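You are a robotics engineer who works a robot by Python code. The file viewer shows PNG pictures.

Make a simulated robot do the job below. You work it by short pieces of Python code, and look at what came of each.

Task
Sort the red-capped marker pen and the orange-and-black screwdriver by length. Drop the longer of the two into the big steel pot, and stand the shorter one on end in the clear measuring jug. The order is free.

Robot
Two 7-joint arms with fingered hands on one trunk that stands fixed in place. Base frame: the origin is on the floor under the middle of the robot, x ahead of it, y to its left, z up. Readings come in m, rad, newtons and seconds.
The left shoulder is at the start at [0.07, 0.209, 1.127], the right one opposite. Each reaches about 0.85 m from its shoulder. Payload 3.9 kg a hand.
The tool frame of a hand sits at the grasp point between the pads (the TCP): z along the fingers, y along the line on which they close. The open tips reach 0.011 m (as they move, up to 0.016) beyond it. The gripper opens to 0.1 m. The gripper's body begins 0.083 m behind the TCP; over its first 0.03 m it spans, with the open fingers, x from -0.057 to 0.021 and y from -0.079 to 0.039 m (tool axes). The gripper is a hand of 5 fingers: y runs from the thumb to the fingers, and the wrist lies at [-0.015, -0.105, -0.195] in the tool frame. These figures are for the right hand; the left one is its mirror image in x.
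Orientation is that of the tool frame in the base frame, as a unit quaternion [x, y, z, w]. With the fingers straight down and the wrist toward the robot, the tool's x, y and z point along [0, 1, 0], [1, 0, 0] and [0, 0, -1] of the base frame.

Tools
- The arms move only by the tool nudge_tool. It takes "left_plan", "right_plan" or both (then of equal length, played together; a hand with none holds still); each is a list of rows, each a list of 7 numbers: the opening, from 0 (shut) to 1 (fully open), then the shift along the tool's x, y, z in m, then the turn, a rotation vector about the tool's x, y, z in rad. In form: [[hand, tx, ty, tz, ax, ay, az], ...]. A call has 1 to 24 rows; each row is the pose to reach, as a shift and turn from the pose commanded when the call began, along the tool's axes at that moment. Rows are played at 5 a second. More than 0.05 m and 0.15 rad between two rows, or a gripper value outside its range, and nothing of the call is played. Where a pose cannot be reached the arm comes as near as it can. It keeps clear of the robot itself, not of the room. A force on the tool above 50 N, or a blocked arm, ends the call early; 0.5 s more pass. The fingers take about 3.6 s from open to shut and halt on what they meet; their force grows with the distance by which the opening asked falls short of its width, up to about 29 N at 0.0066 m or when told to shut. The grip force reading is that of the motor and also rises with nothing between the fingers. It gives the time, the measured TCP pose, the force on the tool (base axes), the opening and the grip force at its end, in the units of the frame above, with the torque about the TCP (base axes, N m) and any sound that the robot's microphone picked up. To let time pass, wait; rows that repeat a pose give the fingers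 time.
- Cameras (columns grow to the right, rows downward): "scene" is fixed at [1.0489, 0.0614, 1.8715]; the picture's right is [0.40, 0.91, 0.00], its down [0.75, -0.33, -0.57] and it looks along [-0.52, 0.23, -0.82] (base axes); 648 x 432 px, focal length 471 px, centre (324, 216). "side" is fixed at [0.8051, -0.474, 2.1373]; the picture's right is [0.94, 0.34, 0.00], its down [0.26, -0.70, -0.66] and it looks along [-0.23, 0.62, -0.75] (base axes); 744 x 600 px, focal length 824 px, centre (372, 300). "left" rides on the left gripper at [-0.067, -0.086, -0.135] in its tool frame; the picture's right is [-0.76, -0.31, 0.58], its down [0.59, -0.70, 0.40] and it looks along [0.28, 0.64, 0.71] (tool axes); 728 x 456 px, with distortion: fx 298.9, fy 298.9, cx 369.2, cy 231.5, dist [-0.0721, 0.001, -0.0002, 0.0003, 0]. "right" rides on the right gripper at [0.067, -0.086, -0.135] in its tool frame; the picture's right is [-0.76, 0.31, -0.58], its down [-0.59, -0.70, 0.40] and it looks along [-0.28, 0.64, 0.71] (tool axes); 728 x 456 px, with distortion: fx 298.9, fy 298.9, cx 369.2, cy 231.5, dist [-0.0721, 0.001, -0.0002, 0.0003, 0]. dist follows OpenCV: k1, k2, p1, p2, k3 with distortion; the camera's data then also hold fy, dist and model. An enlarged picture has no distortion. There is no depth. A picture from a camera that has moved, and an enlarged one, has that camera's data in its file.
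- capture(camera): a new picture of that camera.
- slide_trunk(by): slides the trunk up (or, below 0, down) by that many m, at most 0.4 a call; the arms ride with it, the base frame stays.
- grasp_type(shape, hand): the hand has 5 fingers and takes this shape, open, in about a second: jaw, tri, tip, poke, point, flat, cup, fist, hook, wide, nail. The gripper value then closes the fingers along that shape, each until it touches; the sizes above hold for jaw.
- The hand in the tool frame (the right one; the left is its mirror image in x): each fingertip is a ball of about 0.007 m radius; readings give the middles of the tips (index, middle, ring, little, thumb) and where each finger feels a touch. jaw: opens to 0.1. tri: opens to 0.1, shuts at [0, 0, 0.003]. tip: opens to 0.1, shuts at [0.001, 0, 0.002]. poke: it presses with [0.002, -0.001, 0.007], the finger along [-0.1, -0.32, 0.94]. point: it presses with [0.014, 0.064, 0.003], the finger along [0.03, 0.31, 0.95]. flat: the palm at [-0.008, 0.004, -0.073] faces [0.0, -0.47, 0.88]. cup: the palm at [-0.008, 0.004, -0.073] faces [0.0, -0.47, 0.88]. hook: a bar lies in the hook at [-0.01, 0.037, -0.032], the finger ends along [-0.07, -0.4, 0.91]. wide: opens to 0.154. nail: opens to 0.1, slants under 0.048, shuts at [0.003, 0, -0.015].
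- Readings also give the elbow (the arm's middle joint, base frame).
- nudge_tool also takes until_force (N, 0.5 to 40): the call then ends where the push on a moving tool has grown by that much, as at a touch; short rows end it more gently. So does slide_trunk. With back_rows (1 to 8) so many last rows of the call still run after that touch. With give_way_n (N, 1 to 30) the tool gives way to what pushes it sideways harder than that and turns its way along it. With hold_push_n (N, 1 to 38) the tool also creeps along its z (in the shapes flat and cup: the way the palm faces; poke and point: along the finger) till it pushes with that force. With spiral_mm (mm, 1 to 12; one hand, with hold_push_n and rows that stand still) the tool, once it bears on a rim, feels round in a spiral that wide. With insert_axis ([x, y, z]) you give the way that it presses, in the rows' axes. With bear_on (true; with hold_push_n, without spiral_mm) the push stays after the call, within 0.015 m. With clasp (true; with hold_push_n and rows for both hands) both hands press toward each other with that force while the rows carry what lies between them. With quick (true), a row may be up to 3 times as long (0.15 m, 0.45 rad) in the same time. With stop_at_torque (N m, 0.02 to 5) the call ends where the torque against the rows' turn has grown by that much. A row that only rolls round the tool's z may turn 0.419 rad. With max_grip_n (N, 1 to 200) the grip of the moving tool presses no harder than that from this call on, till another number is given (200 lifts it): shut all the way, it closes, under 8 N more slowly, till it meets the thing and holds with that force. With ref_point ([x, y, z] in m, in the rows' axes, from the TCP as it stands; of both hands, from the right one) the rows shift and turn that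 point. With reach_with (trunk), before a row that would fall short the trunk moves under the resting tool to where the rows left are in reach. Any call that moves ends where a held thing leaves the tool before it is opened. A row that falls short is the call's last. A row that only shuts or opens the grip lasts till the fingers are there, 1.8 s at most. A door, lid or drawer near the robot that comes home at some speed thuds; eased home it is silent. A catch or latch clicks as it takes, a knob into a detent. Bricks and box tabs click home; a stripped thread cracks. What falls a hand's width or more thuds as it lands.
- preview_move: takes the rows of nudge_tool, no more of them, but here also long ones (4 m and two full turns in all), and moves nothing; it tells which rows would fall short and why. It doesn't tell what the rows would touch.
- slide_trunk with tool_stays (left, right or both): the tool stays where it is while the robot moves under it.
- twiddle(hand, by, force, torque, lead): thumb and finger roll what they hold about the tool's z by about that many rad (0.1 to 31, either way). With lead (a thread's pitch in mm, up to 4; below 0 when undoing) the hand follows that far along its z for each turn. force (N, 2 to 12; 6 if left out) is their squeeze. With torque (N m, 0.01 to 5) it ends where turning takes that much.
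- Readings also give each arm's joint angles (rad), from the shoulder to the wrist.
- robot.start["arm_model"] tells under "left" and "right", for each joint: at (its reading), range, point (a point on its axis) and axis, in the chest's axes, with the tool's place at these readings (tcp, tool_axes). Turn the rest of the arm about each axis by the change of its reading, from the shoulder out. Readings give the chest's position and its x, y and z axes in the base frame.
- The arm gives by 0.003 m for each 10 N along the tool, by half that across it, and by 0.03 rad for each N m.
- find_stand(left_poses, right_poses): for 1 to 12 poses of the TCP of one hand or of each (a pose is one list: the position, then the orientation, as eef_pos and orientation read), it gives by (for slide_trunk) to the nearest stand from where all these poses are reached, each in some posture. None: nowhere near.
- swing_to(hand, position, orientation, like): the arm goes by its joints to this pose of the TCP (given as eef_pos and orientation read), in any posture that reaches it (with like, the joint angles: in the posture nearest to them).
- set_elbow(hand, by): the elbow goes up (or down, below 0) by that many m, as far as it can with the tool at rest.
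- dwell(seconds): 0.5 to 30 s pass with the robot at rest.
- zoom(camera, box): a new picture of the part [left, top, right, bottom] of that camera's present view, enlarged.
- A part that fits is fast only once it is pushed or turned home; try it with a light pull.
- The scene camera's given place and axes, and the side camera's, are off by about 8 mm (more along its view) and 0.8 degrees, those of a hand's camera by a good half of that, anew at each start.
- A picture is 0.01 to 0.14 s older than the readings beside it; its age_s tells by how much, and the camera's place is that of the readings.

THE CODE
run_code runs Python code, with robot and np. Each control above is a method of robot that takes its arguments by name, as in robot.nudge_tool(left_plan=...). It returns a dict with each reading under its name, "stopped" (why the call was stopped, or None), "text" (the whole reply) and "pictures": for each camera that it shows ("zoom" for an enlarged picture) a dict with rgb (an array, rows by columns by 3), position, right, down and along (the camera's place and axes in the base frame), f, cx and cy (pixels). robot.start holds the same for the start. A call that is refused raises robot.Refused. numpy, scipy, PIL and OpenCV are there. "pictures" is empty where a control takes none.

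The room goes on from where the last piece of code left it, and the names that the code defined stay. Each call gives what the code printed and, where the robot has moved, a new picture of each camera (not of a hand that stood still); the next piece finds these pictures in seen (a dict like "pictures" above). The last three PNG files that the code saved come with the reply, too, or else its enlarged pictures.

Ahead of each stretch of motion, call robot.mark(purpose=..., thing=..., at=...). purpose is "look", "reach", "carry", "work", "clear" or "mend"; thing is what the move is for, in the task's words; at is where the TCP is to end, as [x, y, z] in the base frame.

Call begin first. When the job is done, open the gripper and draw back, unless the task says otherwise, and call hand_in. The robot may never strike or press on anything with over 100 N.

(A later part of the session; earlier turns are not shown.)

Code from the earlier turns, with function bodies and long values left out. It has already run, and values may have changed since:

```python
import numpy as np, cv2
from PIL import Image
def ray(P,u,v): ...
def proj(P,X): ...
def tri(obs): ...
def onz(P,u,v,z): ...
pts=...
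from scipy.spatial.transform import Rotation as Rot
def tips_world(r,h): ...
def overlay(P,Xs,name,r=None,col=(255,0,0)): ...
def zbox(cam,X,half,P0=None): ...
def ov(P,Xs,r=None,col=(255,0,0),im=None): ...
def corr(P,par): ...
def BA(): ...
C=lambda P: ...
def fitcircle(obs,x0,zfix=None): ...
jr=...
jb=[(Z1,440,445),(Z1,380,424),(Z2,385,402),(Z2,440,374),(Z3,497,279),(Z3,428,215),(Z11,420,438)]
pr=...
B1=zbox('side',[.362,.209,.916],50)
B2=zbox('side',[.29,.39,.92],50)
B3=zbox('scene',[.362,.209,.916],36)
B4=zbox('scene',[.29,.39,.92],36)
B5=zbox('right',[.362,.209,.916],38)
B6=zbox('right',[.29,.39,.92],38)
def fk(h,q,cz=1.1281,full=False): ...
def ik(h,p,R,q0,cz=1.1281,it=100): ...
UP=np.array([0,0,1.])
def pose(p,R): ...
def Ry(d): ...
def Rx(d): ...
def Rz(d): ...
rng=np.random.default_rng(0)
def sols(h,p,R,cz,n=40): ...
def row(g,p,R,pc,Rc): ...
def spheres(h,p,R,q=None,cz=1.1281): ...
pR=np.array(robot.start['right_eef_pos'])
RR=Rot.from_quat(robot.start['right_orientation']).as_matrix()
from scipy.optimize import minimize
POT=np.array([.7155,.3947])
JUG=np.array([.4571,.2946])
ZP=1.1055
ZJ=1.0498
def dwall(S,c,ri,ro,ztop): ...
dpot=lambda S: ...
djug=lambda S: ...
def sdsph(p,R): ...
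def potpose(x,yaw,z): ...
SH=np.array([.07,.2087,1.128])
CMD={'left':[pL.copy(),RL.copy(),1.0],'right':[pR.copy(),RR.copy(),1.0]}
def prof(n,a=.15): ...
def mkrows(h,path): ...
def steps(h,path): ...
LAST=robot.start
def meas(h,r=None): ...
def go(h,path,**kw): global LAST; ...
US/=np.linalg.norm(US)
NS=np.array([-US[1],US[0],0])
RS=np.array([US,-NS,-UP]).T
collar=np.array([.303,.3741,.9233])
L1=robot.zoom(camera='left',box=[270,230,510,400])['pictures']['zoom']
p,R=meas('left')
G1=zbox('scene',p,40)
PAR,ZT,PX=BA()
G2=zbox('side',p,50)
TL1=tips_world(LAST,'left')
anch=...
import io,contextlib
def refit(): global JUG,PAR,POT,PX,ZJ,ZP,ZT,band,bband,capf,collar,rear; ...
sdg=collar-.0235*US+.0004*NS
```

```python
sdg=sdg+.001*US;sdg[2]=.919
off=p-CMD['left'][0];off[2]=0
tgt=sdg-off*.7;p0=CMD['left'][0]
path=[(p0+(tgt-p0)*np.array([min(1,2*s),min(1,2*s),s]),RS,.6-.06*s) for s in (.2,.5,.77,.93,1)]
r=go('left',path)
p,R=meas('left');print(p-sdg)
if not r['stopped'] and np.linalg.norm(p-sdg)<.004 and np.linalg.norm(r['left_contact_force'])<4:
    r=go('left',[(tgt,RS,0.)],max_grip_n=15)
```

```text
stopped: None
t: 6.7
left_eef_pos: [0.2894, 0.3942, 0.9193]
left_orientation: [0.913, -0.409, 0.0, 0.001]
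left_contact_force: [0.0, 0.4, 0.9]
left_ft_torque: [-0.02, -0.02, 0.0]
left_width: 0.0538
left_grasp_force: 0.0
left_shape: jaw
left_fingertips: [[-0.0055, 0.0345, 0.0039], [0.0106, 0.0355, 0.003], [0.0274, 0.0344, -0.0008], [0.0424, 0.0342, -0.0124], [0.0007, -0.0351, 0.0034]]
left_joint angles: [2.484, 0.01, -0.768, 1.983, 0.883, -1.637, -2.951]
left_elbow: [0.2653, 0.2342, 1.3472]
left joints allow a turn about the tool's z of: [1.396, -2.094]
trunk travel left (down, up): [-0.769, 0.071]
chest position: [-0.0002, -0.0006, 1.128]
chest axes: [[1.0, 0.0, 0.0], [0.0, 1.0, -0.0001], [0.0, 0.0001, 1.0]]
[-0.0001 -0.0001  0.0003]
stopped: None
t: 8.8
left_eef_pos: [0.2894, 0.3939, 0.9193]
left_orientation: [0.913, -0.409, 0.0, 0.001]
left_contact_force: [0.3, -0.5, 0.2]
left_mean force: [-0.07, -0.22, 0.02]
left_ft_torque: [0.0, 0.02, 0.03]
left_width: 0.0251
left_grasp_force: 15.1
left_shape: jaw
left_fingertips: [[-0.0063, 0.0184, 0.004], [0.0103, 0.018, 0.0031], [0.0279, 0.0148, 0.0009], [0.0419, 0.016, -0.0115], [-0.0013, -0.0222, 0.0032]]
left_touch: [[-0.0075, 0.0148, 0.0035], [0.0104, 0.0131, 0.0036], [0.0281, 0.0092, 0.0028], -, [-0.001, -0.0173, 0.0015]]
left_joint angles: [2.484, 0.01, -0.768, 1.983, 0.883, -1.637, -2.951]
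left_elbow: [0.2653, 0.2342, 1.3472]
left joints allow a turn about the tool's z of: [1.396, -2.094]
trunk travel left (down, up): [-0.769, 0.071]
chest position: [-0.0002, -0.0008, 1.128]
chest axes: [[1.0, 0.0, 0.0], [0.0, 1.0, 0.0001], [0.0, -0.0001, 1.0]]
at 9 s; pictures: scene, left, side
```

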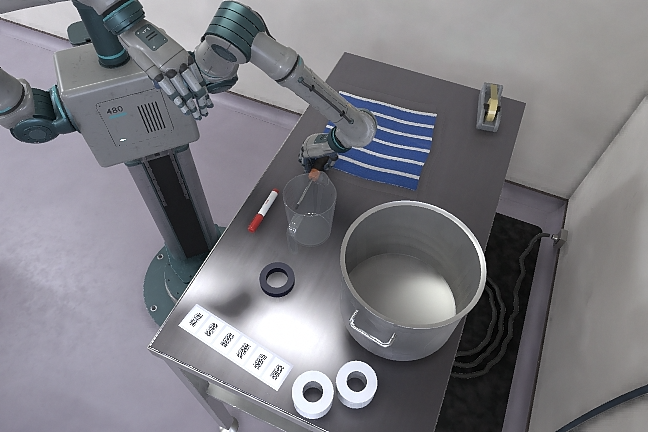

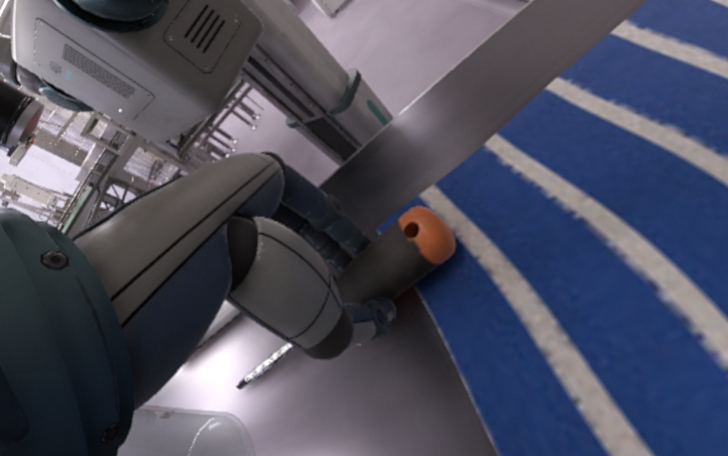

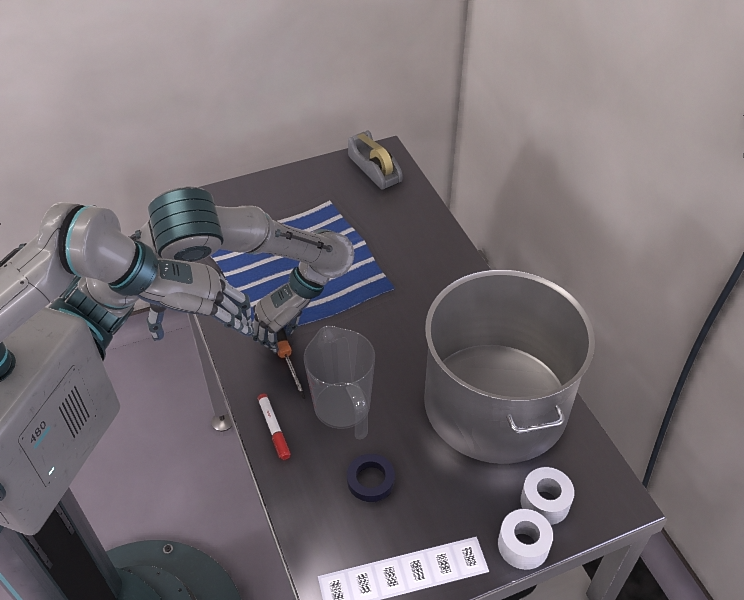

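```python
L2=robot.zoom(camera='left',box=[220,180,500,400])['pictures']['zoom'];L2['cam']='left'
for z in (.985,):
  for yaw in (135,150,165,180):
    def f(x,v=False):
        p,R=potpose(x,yaw,z);S=spheres('left',p,R);w=S[0,:3];D=np.linalg.norm(w-SH)
        el=(SH+w)/2+[0,0,.07];d=(el-w)/np.linalg.norm(el-w)
        S=np.vstack([S]+[np.r_[w+d*s,.04] for s in (.04,.08,.12,.16)]);T=sdsph(p,R)
        c=min(dpot(S).min(),(.122-np.linalg.norm(T[:,:2]-POT,axis=1)-T[:,3]).min()+.005,(T[:,2]-T[:,3]).min()-.908+.01)
        if v: print(yaw,z,x.round(3),'clear',round(dpot(S).min(),3),dpot(S).argmin(),round(dpot(T).min(),3),'tip z',T[-1,2].round(3),'D',round(D,3))
        return -c+5*max(0,D-.60)+max(0,abs(x[2])-.33)+.004*np.sum(x[2:]**2)
    best=min((minimize(f,rng.normal([0,-.04,0,-.2],[.02,.02,.1,.1]),method='Nelder-Mead',options=dict(maxiter=600)) for k in range(8)),key=lambda r:r.fun)
    f(best.x,True)
```

```text
135 0.985 [-0.004 -0.051  0.042 -0.196] clear 0.021 8 0.022 tip z 0.922 D 0.6
150 0.985 [-0.002 -0.047  0.1   -0.167] clear 0.029 8 0.027 tip z 0.93 D 0.597
165 0.985 [ 0.012 -0.045  0.113 -0.166] clear 0.032 8 0.027 tip z 0.93 D 0.598
180 0.985 [ 0.023 -0.041  0.123 -0.168] clear 0.033 8 0.027 tip z 0.93 D 0.6
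at 9 s; pictures: 062_zoom.png
```

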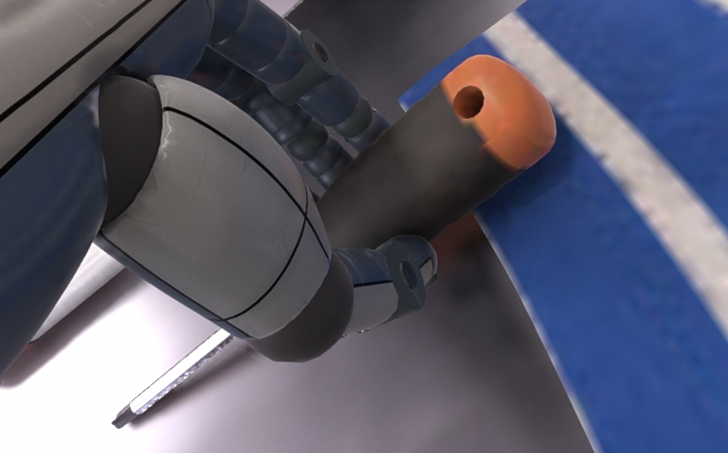

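```python
from scipy.interpolate import PchipInterpolator
def resample(fn,vp=.04,vr=.135,n=None,a=.1):
    ts=np.linspace(0,1,400);PR=[fn(t) for t in ts]
    c=[0]+[((np.linalg.norm(A[0]-B[0])/vp)**4+(Rot.from_matrix(A[1].T@B[1]).magnitude()/vr)**4)**.25+1e-9 for A,B in zip(PR,PR[1:])]
    c=np.cumsum(c);n=n or int(np.ceil(c[-1]/(1-a)))
    return [fn(np.interp(s*c[-1],c,ts)) for s in prof(n,a)]
g0=CMD['left'][0].copy()
pdrop=np.array([POT[0]-.002,POT[1]-.047,.985])
ts=[0,.08,.25,.42,.62,.85,1]
WP=PchipInterpolator(ts,np.array([g0,g0+[0,0,.04]-.003*NS-.002*US,g0+[0,0,.135]-.012*NS-.022*US,[.33,.405,1.135],[.48,.385,1.18],[.65,.356,1.19],[pdrop[0],pdrop[1],1.165]]))
WA=PchipInterpolator(ts,np.array([[0,0,0],[0,0,0],[0,0,0],[28,0,0],[80,3,-3],[135,8,-12],[150,10,-16]]))
def fn(t):
    a=WA(t);return WP(t),Rz(a[0])@RS@Rx(a[1])@Ry(a[2]),0.
path=resample(fn,vp=.048,vr=.148,a=.06);print(len(path),steps('left',path))
q=np.array(LAST['left_joint angles'])
for p_,R_,g in path:
    q,e=ik('left',p_,R_,q);S=spheres('left',p_,R_,q);T=sdsph(p_,R_)
    SR=spheres('right',pR,RR)
    print(p_,q.round(2),round(e,4),'jug',djug(S).min().round(3),djug(T).min().round(3),'pot',dpot(S).min().round(3),dpot(T).min().round(3))
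```

```text
24 (np.float64(0.045897682359223), 0.13911086216768842)
[0.2889 0.3926 0.9349] [ 2.52 -0.01 -0.78  1.99  0.89 -1.68 -2.93] 0.0 jug 0.065 0.007 pot 0.162 0.21
[0.2823 0.3935 0.9802] [ 2.62 -0.06 -0.82  2.    0.89 -1.81 -2.86] 0.0 jug 0.08 0.014 pot 0.178 0.216
[0.2705 0.3985 1.0243] [ 2.71 -0.1  -0.87  1.99  0.9  -1.95 -2.79] 0.0 jug 0.107 0.025 pot 0.207 0.225
[0.2691 0.4023 1.0689] [ 2.78 -0.11 -0.9   1.93  0.96 -2.14 -2.66] 0.0 jug 0.115 0.024 pot 0.233 0.223
[0.2855 0.4037 1.0963] [ 2.79 -0.09 -0.92  1.83  1.11 -2.3  -2.43] 0.0 jug 0.108 0.032 pot 0.235 0.19
[0.3033 0.4045 1.1148] [ 2.8  -0.05 -0.92  1.75  1.25 -2.4  -2.2 ] 0.0 jug 0.101 0.051 pot 0.231 0.157
[0.3218 0.405  1.1296] [ 2.81 -0.01 -0.91  1.67  1.36 -2.46 -1.98] 0.0 jug 0.096 0.065 pot 0.219 0.126
[0.3418 0.4046 1.1416] [ 2.81  0.02 -0.89  1.61  1.45 -2.48 -1.8 ] 0.0 jug 0.094 0.078 pot 0.197 0.099
[0.3635 0.4026 1.1513] [ 2.81  0.04 -0.88  1.55  1.5  -2.45 -1.65] 0.0 jug 0.094 0.093 pot 0.174 0.075
[0.3862 0.3996 1.1594] [ 2.79  0.05 -0.87  1.5   1.54 -2.4  -1.52] 0.0 jug 0.096 0.105 pot 0.151 0.058
[0.4094 0.3962 1.1664] [ 2.77  0.04 -0.86  1.45  1.58 -2.34 -1.4 ] 0.0 jug 0.101 0.109 pot 0.129 0.05
[0.4328 0.3924 1.1722] [ 2.74  0.03 -0.86  1.41  1.6  -2.27 -1.3 ] 0.0 jug 0.106 0.113 pot 0.109 0.048
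[0.4564 0.3887 1.1768] [ 2.7   0.02 -0.87  1.37  1.62 -2.19 -1.2 ] 0.0 jug 0.111 0.116 pot 0.091 0.05
[0.48  0.385 1.18 ] [ 2.67  0.01 -0.87  1.32  1.64 -2.12 -1.09] 0.0 jug 0.115 0.119 pot 0.076 0.051
[0.5033 0.3813 1.1822] [ 2.63 -0.01 -0.88  1.28  1.65 -2.04 -0.98] 0.0 jug 0.122 0.122 pot 0.065 0.051
[0.5262 0.3772 1.1841] [ 2.58 -0.02 -0.89  1.23  1.66 -1.97 -0.87] 0.0 jug 0.13 0.125 pot 0.06 0.051
[0.5491 0.373  1.1857] [ 2.54 -0.03 -0.9   1.17  1.66 -1.91 -0.73] 0.0 jug 0.14 0.129 pot 0.059 0.049
[0.5721 0.3686 1.1872] [ 2.49 -0.03 -0.91  1.1   1.66 -1.85 -0.59] 0.0 jug 0.149 0.136 pot 0.062 0.048
[0.5955 0.3643 1.1885] [ 2.44 -0.03 -0.91  1.01  1.65 -1.81 -0.43] 0.0 jug 0.153 0.147 pot 0.068 0.045
[0.6196 0.3602 1.1894] [ 2.38 -0.01 -0.92  0.91  1.64 -1.77 -0.26] 0.0 jug 0.159 0.161 pot 0.079 0.043
[0.6456 0.3565 1.19  ] [ 2.31  0.03 -0.93  0.76  1.63 -1.75 -0.06] 0.0001 jug 0.168 0.179 pot 0.086 0.04
[0.6744 0.3535 1.1866] [ 2.21  0.11 -0.93  0.53  1.61 -1.75  0.18] 0.0 jug 0.178 0.196 pot 0.086 0.034
[0.7045 0.3509 1.173 ] [ 2.03  0.28 -0.73  0.09  1.43 -1.78  0.51] 0.006 jug 0.138 0.209 pot 0.082 0.027
[0.7159 0.3506 1.165 ] [ 2.02  0.29 -0.45  0.09  1.11 -1.74  0.54] 0.0146 jug 0.131 0.213 pot 0.076 0.028
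at 9 s; pictures: none, as the robot has not moved
```

```python
WP=PchipInterpolator(ts,np.array([g0,g0+[0,0,.04]-.004*NS-.003*US,g0+[0,0,.135]-.012*NS-.022*US,[.33,.405,1.135],[.48,.385,1.18],[.64,.356,1.188],[.70,pdrop[1],1.165]]))
WA=PchipInterpolator(ts,np.array([[0,0,0],[0,0,0],[0,0,0],[28,0,0],[80,6,-3],[135,16,-12],[150,20,-16]]))
path=resample(fn,vp=.048,vr=.148,n=24,a=.07);print(len(path),steps('left',path))
ptop=path[-1][0].copy()
def fdown(t): return ptop+(pdrop-ptop)*t,Rz(150)@RS@Rx(20-10*t)@Ry(-16),0.
down=[fdown(s) for s in prof(6,.25)]
q=np.array(LAST['left_joint angles']);ok=True
for i,(p_,R_,g) in enumerate(path+down):
    q,e=ik('left',p_,R_,q);S=spheres('left',p_,R_,q);T=sdsph(p_,R_);ok&=e<1e-3 and dpot(S).min()>.018 and dpot(T).min()>.018
    if i>19: print(p_,q.round(2),round(e,4),'jug',djug(S).min().round(3),'pot',dpot(S).min().round(3),dpot(T).min().round(3))
pv=robot.preview_move(left_plan=mkrows('left',path[1::2]+down));print(pv['text'],ok)
if ok and pv['text'].startswith('every row') and steps('left',path)[1]<.15:
    robot.mark(purpose='carry',thing='orange-and-black screwdriver',at=[float(x) for x in pdrop])
    r=go('left',path)
```

```text
24 (np.float64(0.0469976681664461), 0.14310530620672737)
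[0.6398 0.356  1.188 ] [ 2.21  0.16 -0.86  0.43  1.6  -1.98  0.24] 0.0001 jug 0.17 pot 0.083 0.038
[0.6662 0.3531 1.1837] [ 2.24  0.22 -0.5   0.43  1.13 -1.83  0.38] 0.0164 jug 0.179 pot 0.09 0.031
[0.6909 0.3509 1.1716] [ 2.23  0.25 -0.35  0.43  0.92 -1.75  0.49] 0.03 jug 0.184 pot 0.084 0.02
[0.7    0.3506 1.165 ] [ 2.22  0.27 -0.27  0.43  0.83 -1.72  0.53] 0.0345 jug 0.18 pot 0.082 0.018
[0.7011 0.3506 1.1521] [ 2.2   0.28 -0.23  0.43  0.79 -1.68  0.51] 0.0278 jug 0.176 pot 0.07 0.017
[0.7045 0.3506 1.1136] [ 2.1   0.29 -0.18  0.37  0.77 -1.63  0.48] 0.0116 jug 0.15 pot 0.041 0.019
[0.7079 0.3506 1.075 ] [ 2.08  0.28 -0.19  0.45  0.75 -1.48  0.38] 0.0001 jug 0.14 pot 0.032 0.022
[0.7113 0.3506 1.0364] [ 2.14  0.27 -0.22  0.67  0.72 -1.25  0.22] 0.0 jug 0.134 pot 0.034 0.024
[0.7147 0.3506 0.9979] [ 2.14  0.26 -0.22  0.8   0.7  -1.06  0.09] 0.0001 jug 0.136 pot 0.035 0.026
[0.7159 0.3506 0.985 ] [ 2.13  0.26 -0.22  0.82  0.7  -1.01  0.05] 0.0 jug 0.126 pot 0.028 0.027
left hand would fall short: row 11, 12, 13, 14 (row 11: the arm is stretched; short by 0.021 m and 0.105 rad; another posture of the arm reaches the last pose; with reach_with the robot looks for a place from which the rows are in reach)
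left fingertips at the last pose, as now bent (base frame): [[0.735, 0.349, 0.98], [0.73, 0.365, 0.976], [0.724, 0.38, 0.974], [0.721, 0.397, 0.982], [0.695, 0.345, 0.987]] False
at 9 s; pictures: scene, side
```

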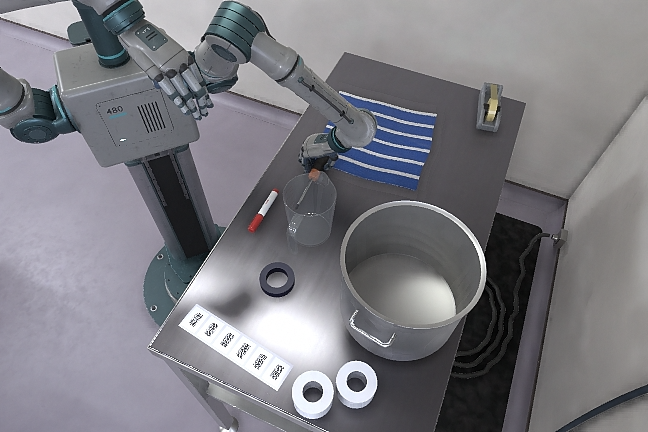

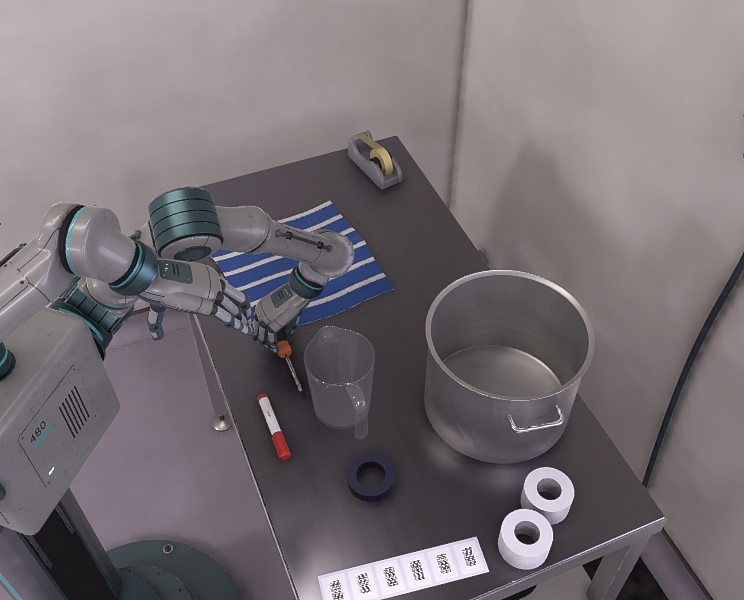

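```python
WP=PchipInterpolator(ts,np.array([g0,g0+[0,0,.04]-.004*NS-.003*US,g0+[0,0,.135]-.012*NS-.022*US,[.33,.405,1.13],[.48,.385,1.165],[.645,.354,1.168],[.712,pdrop[1]-.002,1.145]]))
WA=PchipInterpolator(ts,np.array([[0,0,0],[0,0,0],[0,0,0],[28,0,0],[80,0,-1],[135,-3,-5],[150,-3,-8]]))
path=resample(fn,vp=.048,vr=.148,n=23,a=.08);print(len(path),steps('left',path))
ptop=path[-1][0].copy()
def fdown(t): return ptop+(pdrop-ptop)*t,Rz(150)@RS@Rx(-3+13*t)@Ry(-8-8*t),0.
down=[fdown(s) for s in prof(6,.25)]
q=np.array(LAST['left_joint angles']);ok=True
for i,(p_,R_,g) in enumerate(path+down):
    q,e=ik('left',p_,R_,q);S=spheres('left',p_,R_,q);T=sdsph(p_,R_);ok&=e<1e-3 and dpot(S).min()>.018 and dpot(T).min()>.018
    if i>17: print(p_,q.round(2),round(e,4),'jug',djug(S).min().round(3),'pot',dpot(S).min().round(3),dpot(T).min().round(3))
pv=robot.preview_move(left_plan=mkrows('left',path[::2]+down));print(pv['text'],ok)
st=steps('left',path)
if ok and pv['text'].startswith('every row') and st[1]<.15 and st[0]<.05:
    robot.mark(purpose='carry',thing='orange-and-black screwdriver',at=[float(x) for x in pdrop])
    r=go('left',path)
```

```text
23 (np.float64(0.048369907719459496), 0.14692543964743032)
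[0.6137 0.3586 1.1678] [ 2.46 -0.2  -0.97  1.3   1.74 -1.51 -0.68] 0.0 jug 0.129 pot 0.058 0.037
[0.6419 0.3543 1.168 ] [ 2.4  -0.22 -1.    1.24  1.72 -1.42 -0.53] 0.0 jug 0.138 pot 0.055 0.035
[0.6739 0.351  1.1635] [ 2.32 -0.22 -1.02  1.13  1.69 -1.34 -0.35] 0.0001 jug 0.15 pot 0.053 0.03
[0.7018 0.3488 1.1512] [ 2.23 -0.2  -1.05  1.02  1.66 -1.28 -0.2 ] 0.0001 jug 0.16 pot 0.051 0.024
[0.712  0.3486 1.145 ] [ 2.2  -0.18 -1.05  0.98  1.65 -1.27 -0.15] 0.0 jug 0.164 pot 0.05 0.024
[0.7123 0.3487 1.1336] [ 2.19 -0.18 -1.04  0.98  1.66 -1.27 -0.15] 0.0001 jug 0.158 pot 0.043 0.023
[0.7131 0.3491 1.0993] [ 2.14 -0.15 -1.02  0.97  1.67 -1.27 -0.15] 0.0 jug 0.145 pot 0.031 0.024
[0.7139 0.3496 1.065 ] [ 2.09 -0.12 -0.99  0.95  1.67 -1.27 -0.14] 0.0 jug 0.137 pot 0.032 0.025
[0.7148 0.35   1.0307] [ 2.03 -0.09 -0.97  0.91  1.68 -1.27 -0.13] 0.0 jug 0.135 pot 0.034 0.026
[0.7156 0.3504 0.9964] [ 1.97 -0.04 -0.94  0.85  1.68 -1.28 -0.1 ] 0.0 jug 0.12 pot 0.034 0.027
[0.7159 0.3506 0.985 ] [ 1.94 -0.02 -0.94  0.82  1.68 -1.29 -0.08] 0.0 jug 0.111 pot 0.028 0.027
every row is in reach
left fingertips at the last pose, as now bent (base frame): [[0.735, 0.349, 0.98], [0.73, 0.365, 0.976], [0.724, 0.38, 0.974], [0.721, 0.397, 0.982], [0.695, 0.345, 0.987]] True
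stopped: None
t: 14.0
left_eef_pos: [0.7118, 0.3491, 1.1459]
left_orientation: [0.63, 0.773, -0.022, 0.072]
left_contact_force: [0.8, 0.1, -1.2]
left_ft_torque: [-0.01, 0.0, 0.02]
left_width: 0.0241
left_grasp_force: 14.7
left_shape: jaw
left_fingertips: [[-0.0053, 0.0193, 0.0035], [0.0103, 0.018, 0.0031], [0.0279, 0.0148, 0.0009], [0.0419, 0.016, -0.0115], [0.0, -0.0218, 0.0029]]
left_touch: [[-0.006, 0.0147, 0.004], [0.0099, 0.0128, 0.0041], [0.0284, 0.0103, 0.001], -, [0.0003, -0.0172, 0.0027]]
left_joint angles: [2.218, -0.176, -1.026, 0.979, 1.62, -1.248, -0.155]
left_elbow: [0.3108, 0.1822, 1.2844]
left joints allow a turn about the tool's z of: [0.698, -0.349]
trunk travel left (down, up): [-0.769, 0.071]
chest position: [-0.0003, -0.0007, 1.1284]
chest axes: [[1.0, 0.0, 0.0001], [0.0, 1.0, 0.0], [-0.0001, 0.0, 1.0]]
at 14 s; pictures: scene, left, side
```

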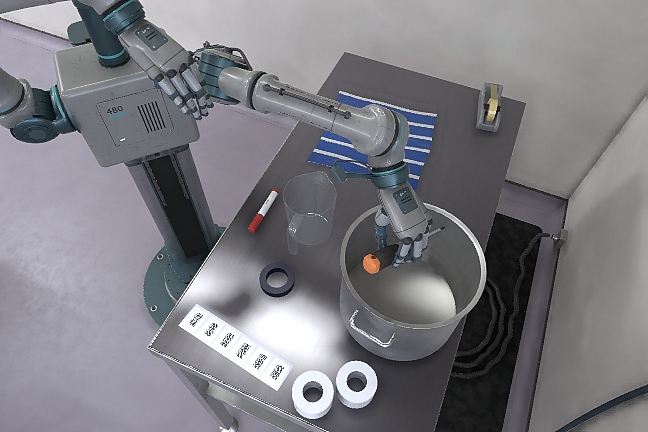

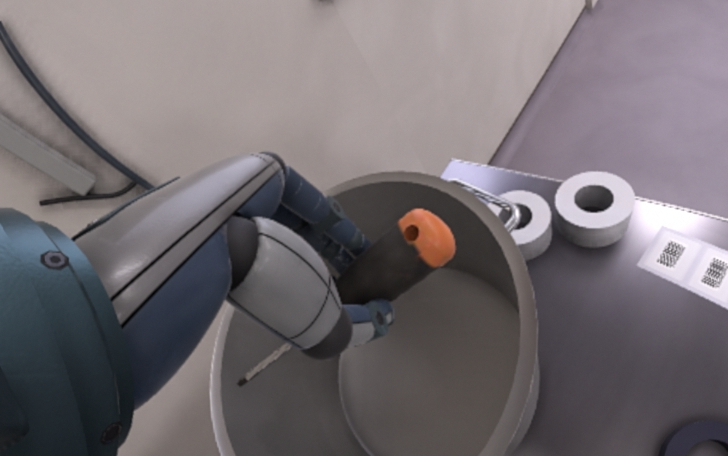

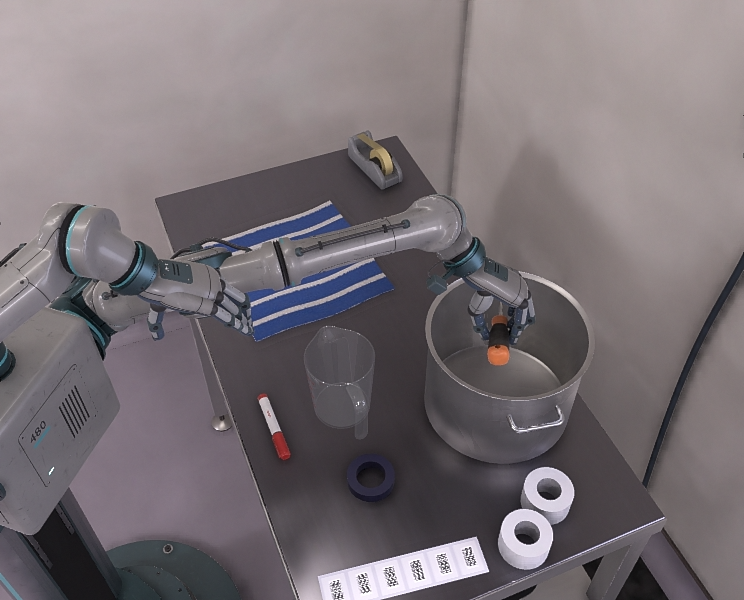

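```python
r=go('left',down)
if not r['stopped']:
    robot.mark(purpose='clear',thing='orange-and-black screwdriver',at=[.53,.52,1.2])
    r=go('left',[(down[-1][0],down[-1][1],.55)])
```

```text
stopped: None
t: 15.7
left_eef_pos: [0.7146, 0.3507, 0.9856]
left_orientation: [0.613, 0.772, -0.155, 0.054]
left_contact_force: [0.0, 0.2, -0.7]
left_ft_torque: [-0.01, -0.02, -0.01]
left_width: 0.0241
left_grasp_force: 15.0
left_shape: jaw
left_fingertips: [[-0.0053, 0.0193, 0.0035], [0.0103, 0.018, 0.0031], [0.0279, 0.0148, 0.0009], [0.0419, 0.016, -0.0115], [0.0, -0.0218, 0.0029]]
left_touch: [[-0.006, 0.0144, 0.0042], [0.0095, 0.013, 0.0039], [0.0282, 0.0097, 0.0012], -, [-0.0001, -0.0172, 0.0025]]
left_joint angles: [1.963, -0.014, -0.895, 0.833, 1.632, -1.271, -0.089]
left_elbow: [0.3452, 0.2273, 1.2169]
left joints allow a turn about the tool's z of: [0.524, -0.873]
trunk travel left (down, up): [-0.769, 0.071]
chest position: [-0.0003, -0.0006, 1.1276]
chest axes: [[1.0, 0.0, 0.0001], [0.0, 1.0, -0.0001], [-0.0001, 0.0001, 1.0]]
stopped: None
t: 16.7
left_eef_pos: [0.7148, 0.3505, 0.9858]
left_orientation: [0.614, 0.772, -0.154, 0.054]
left_contact_force: [0.2, 0.9, -0.5]
left_mean force: [0.08, 0.11, -0.38]
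left_ft_torque: [0.0, 0.0, -0.03]
left_width: 0.0545
left_grasp_force: 0.0
left_shape: jaw
left_fingertips: [[-0.0063, 0.0335, 0.0037], [0.0111, 0.0354, 0.0041], [0.0284, 0.0328, 0.0005], [0.0417, 0.0356, -0.0127], [-0.0001, -0.0359, 0.0024]]
left_joint angles: [1.965, -0.016, -0.895, 0.833, 1.632, -1.269, -0.091]
left_elbow: [0.343, 0.2274, 1.2176]
left joints allow a turn about the tool's z of: [0.524, -0.873]
trunk travel left (down, up): [-0.769, 0.071]
chest position: [-0.0002, -0.0007, 1.1276]
chest axes: [[1.0, 0.0, 0.0], [0.0, 1.0, 0.0], [0.0, 0.0, 1.0]]
at 17 s; pictures: scene, left, side
```

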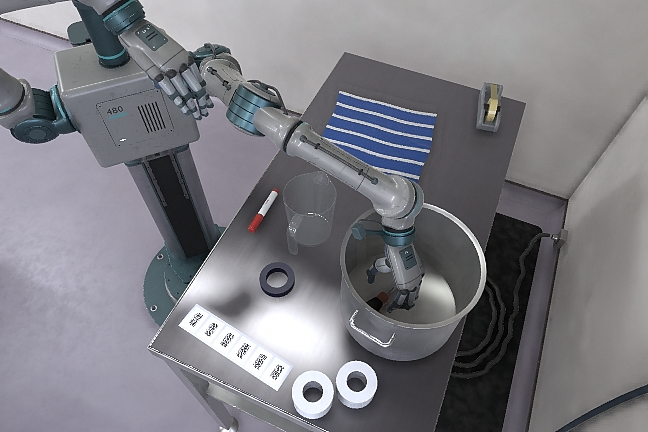

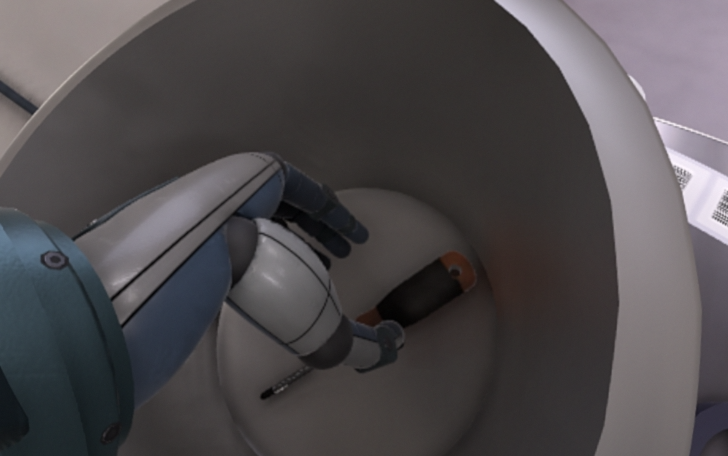

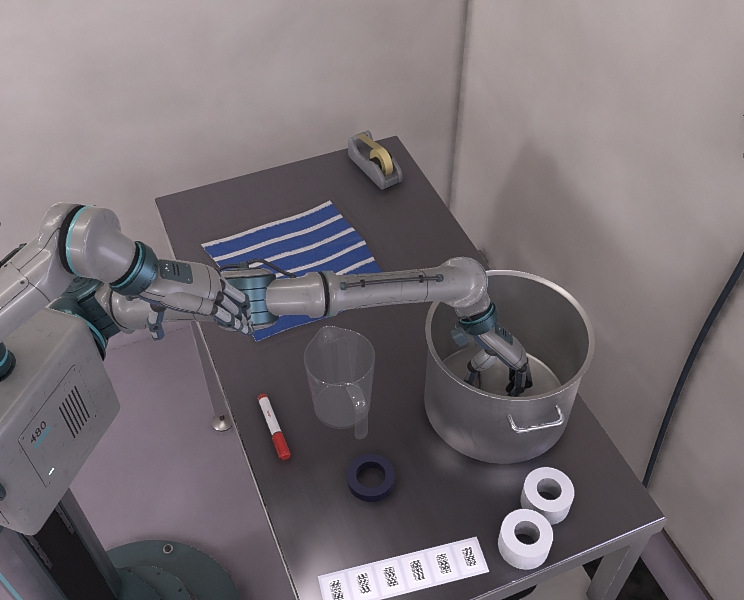

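```python
ts2=[0,.2,.4,.65,1]
WP=PchipInterpolator(ts2,np.array([pdrop,(pdrop+ptop)/2,ptop+[-.005,.006,0],[.655,.43,1.19],[.47,.56,1.2]]))
WA=PchipInterpolator(ts2,np.array([[150,10,-16],[150,4,-12],[150,0,-8],[143,0,-4],[130,0,0]]))
def fn2(t):
    a=WA(t);return WP(t),Rz(a[0])@RS@Rx(a[1])@Ry(a[2]),float(np.interp(t,[0,.4,1],[.55,.55,1]))
path=resample(fn2,vp=.046,a=.15);print(len(path),steps('left',path))
q=np.array(LAST['left_joint angles']);ok=True
for i,(p_,R_,g) in enumerate(path):
    q,e=ik('left',p_,R_,q);S=spheres('left',p_,R_,q);ok&=e<1e-3 and dpot(S).min()>.02
    print(p_,q.round(2),round(e,4),'pot',dpot(S).min().round(3))
pv=robot.preview_move(left_plan=mkrows('left',path));print(pv['text'],ok)
if ok and pv['text'].startswith('every row'):
    robot.mark(purpose='clear',thing='orange-and-black screwdriver',at=[.47,.56,1.2])
    r=go('left',path)
```

```text
13 (np.float64(0.044958800970488426), 0.06391864846314865)
[0.7158 0.3502 0.9962] [ 1.98 -0.03 -0.9   0.85  1.63 -1.26 -0.1 ] 0.0001 pot 0.034
[0.7151 0.3496 1.0301] [ 2.05 -0.07 -0.93  0.91  1.63 -1.25 -0.12] 0.0 pot 0.034
[0.7135 0.3496 1.0745] [ 2.12 -0.11 -0.96  0.93  1.61 -1.26 -0.12] 0.0 pot 0.032
[0.7107 0.3516 1.119 ] [ 2.18 -0.13 -0.99  0.93  1.59 -1.29 -0.1 ] 0.0 pot 0.037
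[0.7007 0.3633 1.1596] [ 2.23 -0.11 -1.02  0.88  1.56 -1.35 -0.07] 0.0 pot 0.064
[0.6798 0.3966 1.1801] [ 2.27 -0.04 -1.03  0.85  1.55 -1.42 -0.14] 0.0001 pot 0.078
[0.6539 0.4312 1.1902] [ 2.32  0.02 -1.03  0.87  1.56 -1.47 -0.26] 0.0001 pot 0.08
[0.6214 0.4616 1.1943] [ 2.38  0.05 -1.05  0.94  1.56 -1.51 -0.39] 0.0001 pot 0.074
[0.5855 0.4884 1.197 ] [ 2.45  0.08 -1.07  1.03  1.56 -1.54 -0.52] 0.0 pot 0.076
[0.5481 0.5131 1.1987] [ 2.51  0.11 -1.09  1.1   1.55 -1.58 -0.63] 0.0 pot 0.088
[0.5098 0.5367 1.1997] [ 2.57  0.14 -1.13  1.15  1.54 -1.63 -0.73] 0.0 pot 0.111
[0.48   0.5542 1.2   ] [ 2.62  0.18 -1.16  1.18  1.53 -1.67 -0.8 ] 0.0 pot 0.133
[0.47 0.56 1.2 ] [ 2.63  0.19 -1.17  1.18  1.53 -1.68 -0.82] 0.0 pot 0.142
every row is in reach
left fingertips at the last pose, as now bent (base frame): [[0.503, 0.551, 1.196], [0.507, 0.567, 1.196], [0.507, 0.584, 1.199], [0.511, 0.598, 1.213], [0.435, 0.567, 1.197]] True
stopped: None
t: 19.8
left_eef_pos: [0.4715, 0.5624, 1.2015]
left_orientation: [0.754, 0.656, -0.001, 0.001]
left_contact_force: [0.1, 0.0, 0.1]
left_ft_torque: [0.03, 0.0, 0.0]
left_width: 0.0998
left_grasp_force: 0.1
left_shape: jaw
left_fingertips: [[-0.0058, 0.0547, 0.0], [0.0111, 0.0569, 0.0037], [0.0269, 0.0582, -0.0005], [0.0438, 0.0536, -0.0211], [-0.0002, -0.057, 0.0036]]
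left_joint angles: [2.606, 0.194, -1.194, 1.157, 1.576, -1.714, -0.805]
left_elbow: [0.2218, 0.2929, 1.3605]
left joints allow a turn about the tool's z of: [0.698, -2.618]
trunk travel left (down, up): [-0.769, 0.071]
chest position: [0.0001, -0.0008, 1.128]
chest axes: [[1.0, -0.0001, -0.0003], [0.0001, 1.0, 0.0001], [0.0003, -0.0001, 1.0]]
at 20 s; pictures: scene, left, side
```

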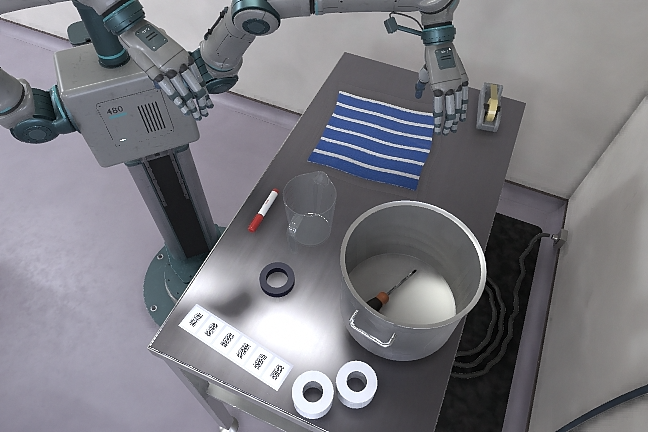

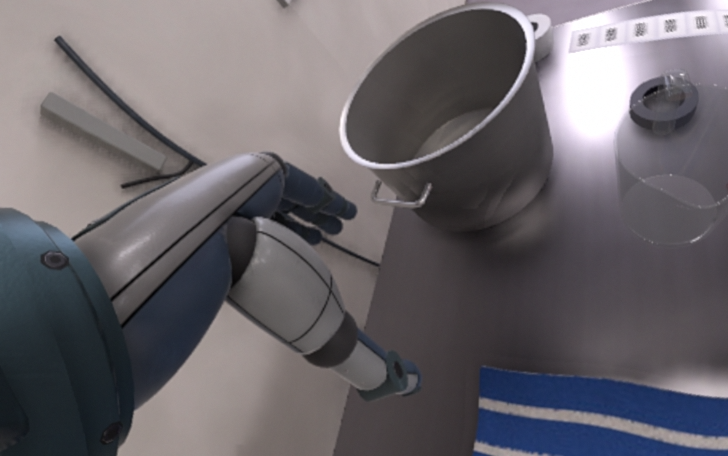

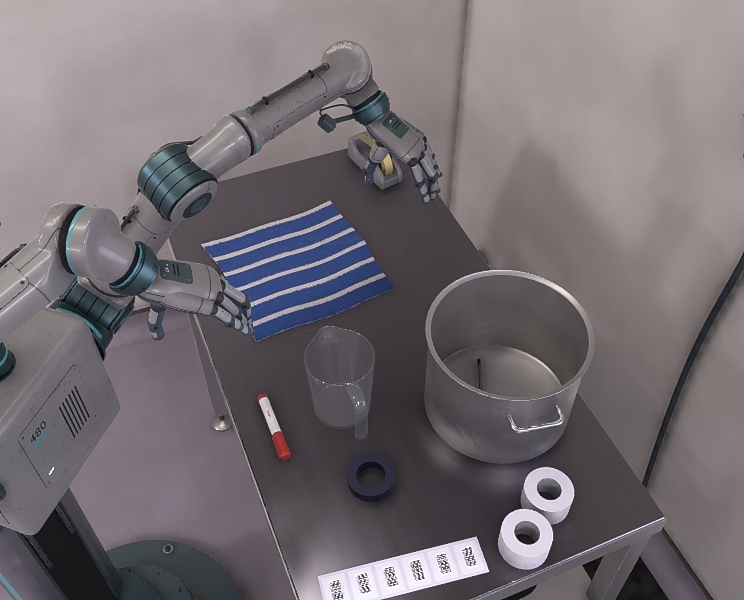

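```python
UM=capf-bband;UM[2]=0;UM/=np.linalg.norm(UM);NM=np.array([-UM[1],UM[0],0]);RM=np.array([-UM,NM,-UP]).T
capg=capf-.016*UM;baseg=bband+.008*UM
print(UM,capg)
for t in (-15,-25,-35,-45,-60): print('base',t,robot.find_stand(right_poses=[pose(baseg,RM@Ry(t))])['text'])
for yaw in (0,30,60,90):
    R=Rz(yaw)@RM@Ry(-48);e=Rz(yaw)@UM;p=np.r_[JUG,1.025]+.03*e
    q,er=ik('right',p,R,[2.39,.41,1.15,1.87,-.46,-.6,.69]);P=fk('right',q,full=True)[2]
    print('place',yaw,robot.find_stand(right_poses=[pose(p,R),pose(p+[0,0,.16],R)])['text'],q.round(2),round(er,4),P[3].round(2),P[5].round(2))
robot.mark(purpose='reach',thing='red-capped marker pen',at=[float(x) for x in capg])
r=robot.grasp_type(shape='tip',hand='right');LAST=r
print(r['right_fingertips'],r['right_width'])
H1=zbox('side',pR+[0,0,.06],75);H1['cam']='side'
H2=zbox('scene',pR+[0,0,.06],55);H2['cam']='scene'
```

```text
[ 0.6757 -0.7372  0.    ] [0.3989 0.1733 0.9119]
base -15 by: 0.0
base -25 by: None
base -35 by: None
base -45 by: None
base -60 by: None
place 0 by: None [ 1.96 -0.4   1.38  1.21 -1.48 -1.91  1.37] 0.0774 [ 0.31 -0.07  1.22] [0.35 0.26 1.17]
place 30 by: 0.0 [ 2.38 -0.4   1.11  1.45 -1.6  -0.91  0.89] 0.0 [ 0.26 -0.07  1.3 ] [0.33 0.23 1.17]
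place 60 by: 0.0 [ 2.43 -0.29  0.96  1.54 -1.91 -0.19  0.53] 0.0 [ 0.26 -0.1   1.32] [0.38 0.17 1.17]
place 90 by: 0.0 [ 1.65 -0.01  1.59  1.36 -1.07 -0.72 -1.17] 0.0002 [ 0.36 -0.18  1.15] [0.45 0.15 1.17]
[[0.0008, 0.0553, -0.0017], [-0.0087, -0.0107, -0.0302], [-0.0234, -0.0157, -0.0356], [-0.035, -0.0143, -0.0425], [0.0009, -0.0575, 0.0032]] 0.0998
at 21 s; pictures: scene, side, 084_zoom.png, 085_zoom.png
```

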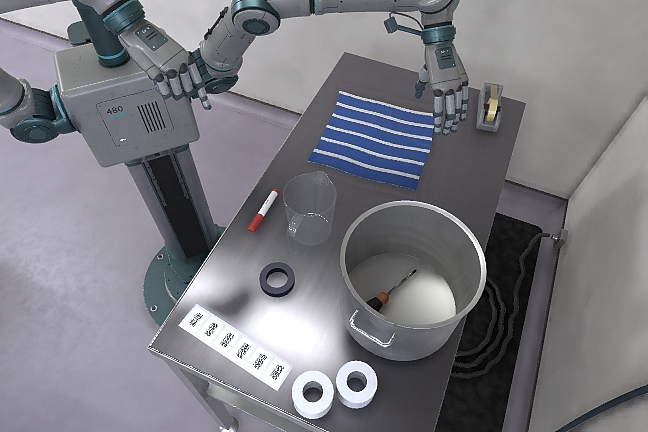

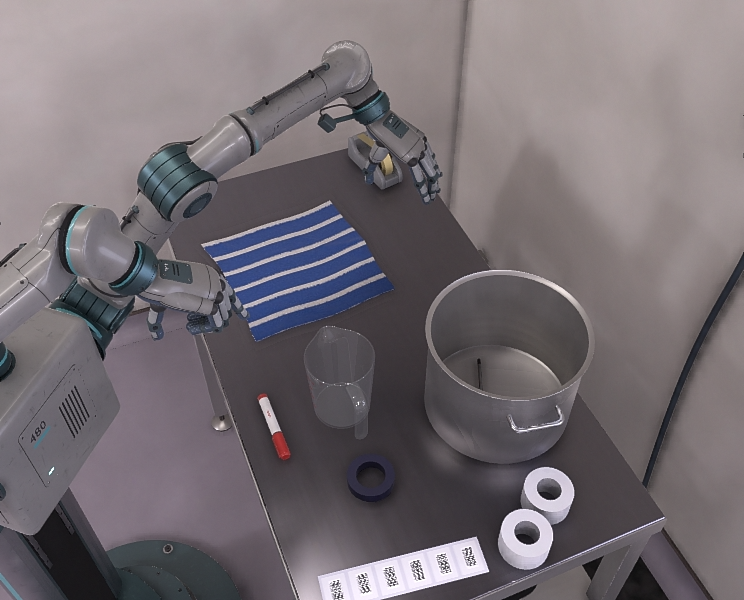

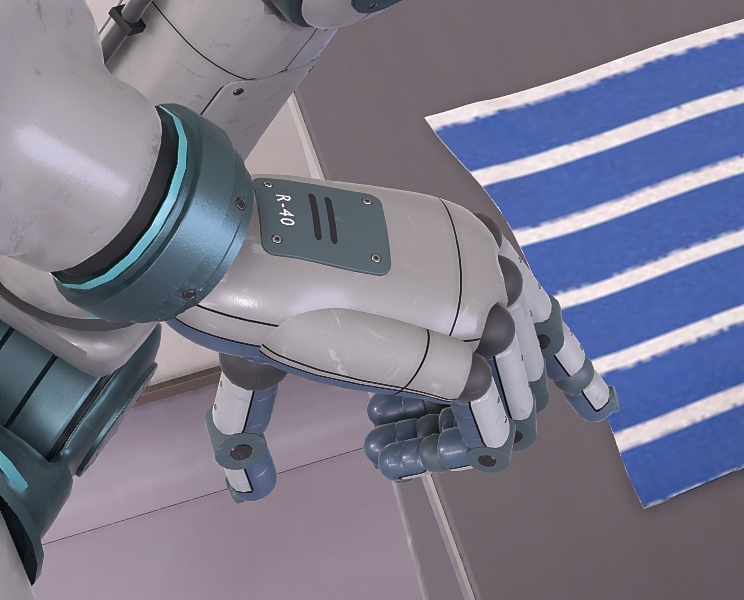

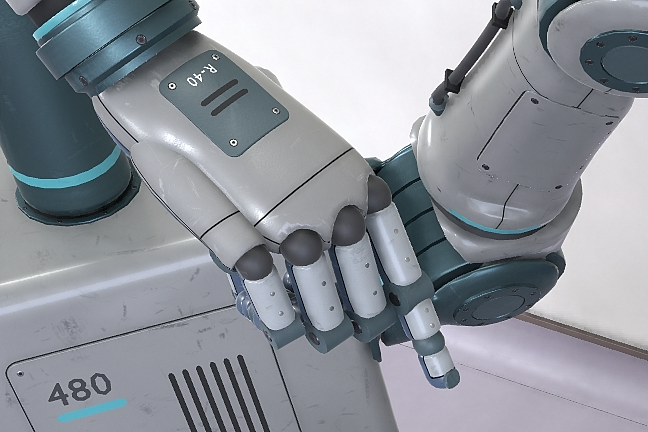

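```python
p,R=meas('right')
for nm,a,b in (('little PIP disc',(486,460),(271,343)),('ring PIP disc',(518,437),(315,341)),('little MCP',(472,378),(255,263)),('ring MCP',(492,330),(302,248)),('mid MCP',(498,280),(346,228)),('index PIP disc',(545,343),(395,299)),('index MCP',(481,235),(371,196)),('index tip',(598,404),(442,373))):
    X,e=tri([(C(H1),*a),(C(H2),*b)]);print(nm,R.T@(X-p),e)
rc=robot.capture(camera='right')
Image.fromarray(rc['pictures']['right']['rgb']).save('a.png')
Image.fromarray(ov(C(H1),tips_world(LAST,'right'),.007)).save('b.png')
```

```text
little PIP disc [-0.053   0.0182 -0.0424] [0.0006, 0.0006]
ring PIP disc [-0.0404  0.0288 -0.0374] [0.0007, 0.0007]
little MCP [-0.0497  0.0192 -0.0797] [0.0011, 0.0011]
ring MCP [-0.0318  0.0277 -0.079 ] [0.0008, 0.0008]
mid MCP [-0.0109  0.0324 -0.0775] [0.0002, 0.0002]
index PIP disc [-0.005   0.0428 -0.04  ] [0.0012, 0.0012]
index MCP [ 0.0081  0.0299 -0.0795] [0.0005, 0.0005]
index tip [-0.0012  0.0559 -0.0018] [0.0014, 0.0014]
at 21 s; pictures: a.png, b.png
```

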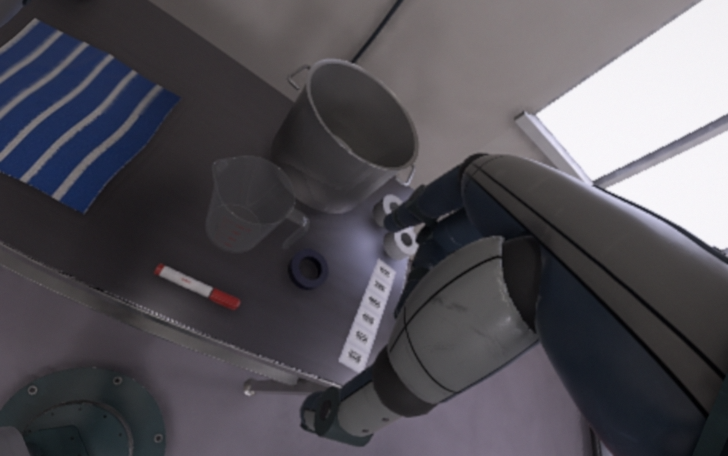

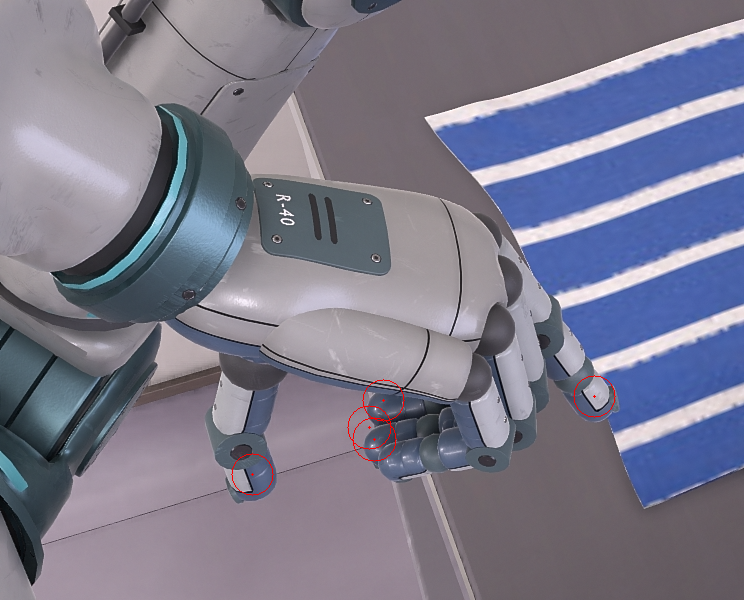

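```python
RG=RM@Ry(37);pin=np.array([.001,0,.003])
mkg=capg-.0015*NM-RG@pin
pre=mkg+[0,0,.045]
p0,R0c,_=CMD['right'];rv=Rot.from_matrix(RG@R0c.T).as_rotvec()
path=[(p0+(pre-p0)*np.array([1-(1-s)**1.5,1-(1-s)**1.5,s]),Rot.from_rotvec(rv*s).as_matrix()@R0c,1-.58*(i+1)/12) for i,s in enumerate(prof(12,.25))]
print(steps('right',path),min(djug(spheres('right',p,R)).min() for p,R,g in path+[(mkg,RG,0)]))
pv=robot.preview_move(right_plan=mkrows('right',path+[(mkg,RG,.42)]));print(pv['text'])
if pv['text'].startswith('every row'):
    robot.mark(purpose='reach',thing='red-capped marker pen',at=[float(x) for x in mkg])
    r=go('right',path)
```

```text
(np.float64(0.04089189986393528), 0.07341906763604429) 0.022324297800997935
every row is in reach
right fingertips at the last pose, as now bent (base frame): [[0.442, 0.207, 0.914], [0.41, 0.144, 0.931], [0.417, 0.131, 0.926], [0.426, 0.122, 0.925], [0.357, 0.133, 0.91]]
stopped: None
t: 23.6
right_eef_pos: [0.4011, 0.1705, 0.9565]
right_orientation: [0.381, 0.869, 0.129, -0.288]
right_contact_force: [-0.6, 0.9, 0.2]
right_ft_torque: [0.03, -0.02, 0.03]
right_width: 0.033
right_grasp_force: 0.0
right_shape: tip
right_fingertips: [[-0.0004, 0.0273, 0.0044], [-0.0081, -0.0123, -0.0325], [-0.0223, -0.0174, -0.0413], [-0.0325, -0.0156, -0.0492], [-0.0001, -0.0282, 0.0032]]
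right_joint angles: [2.039, 0.384, 1.052, 1.95, -1.091, -0.286, 0.85]
right_elbow: [0.3227, -0.2922, 1.2385]
right joints allow a turn about the tool's z of: [1.571, -4.887]
trunk travel left (down, up): [-0.769, 0.071]
chest position: [0.0004, -0.0007, 1.1274]
chest axes: [[1.0, 0.0, 0.0], [0.0, 1.0, 0.0], [0.0, 0.0, 1.0]]
at 24 s; pictures: scene, right, side
```

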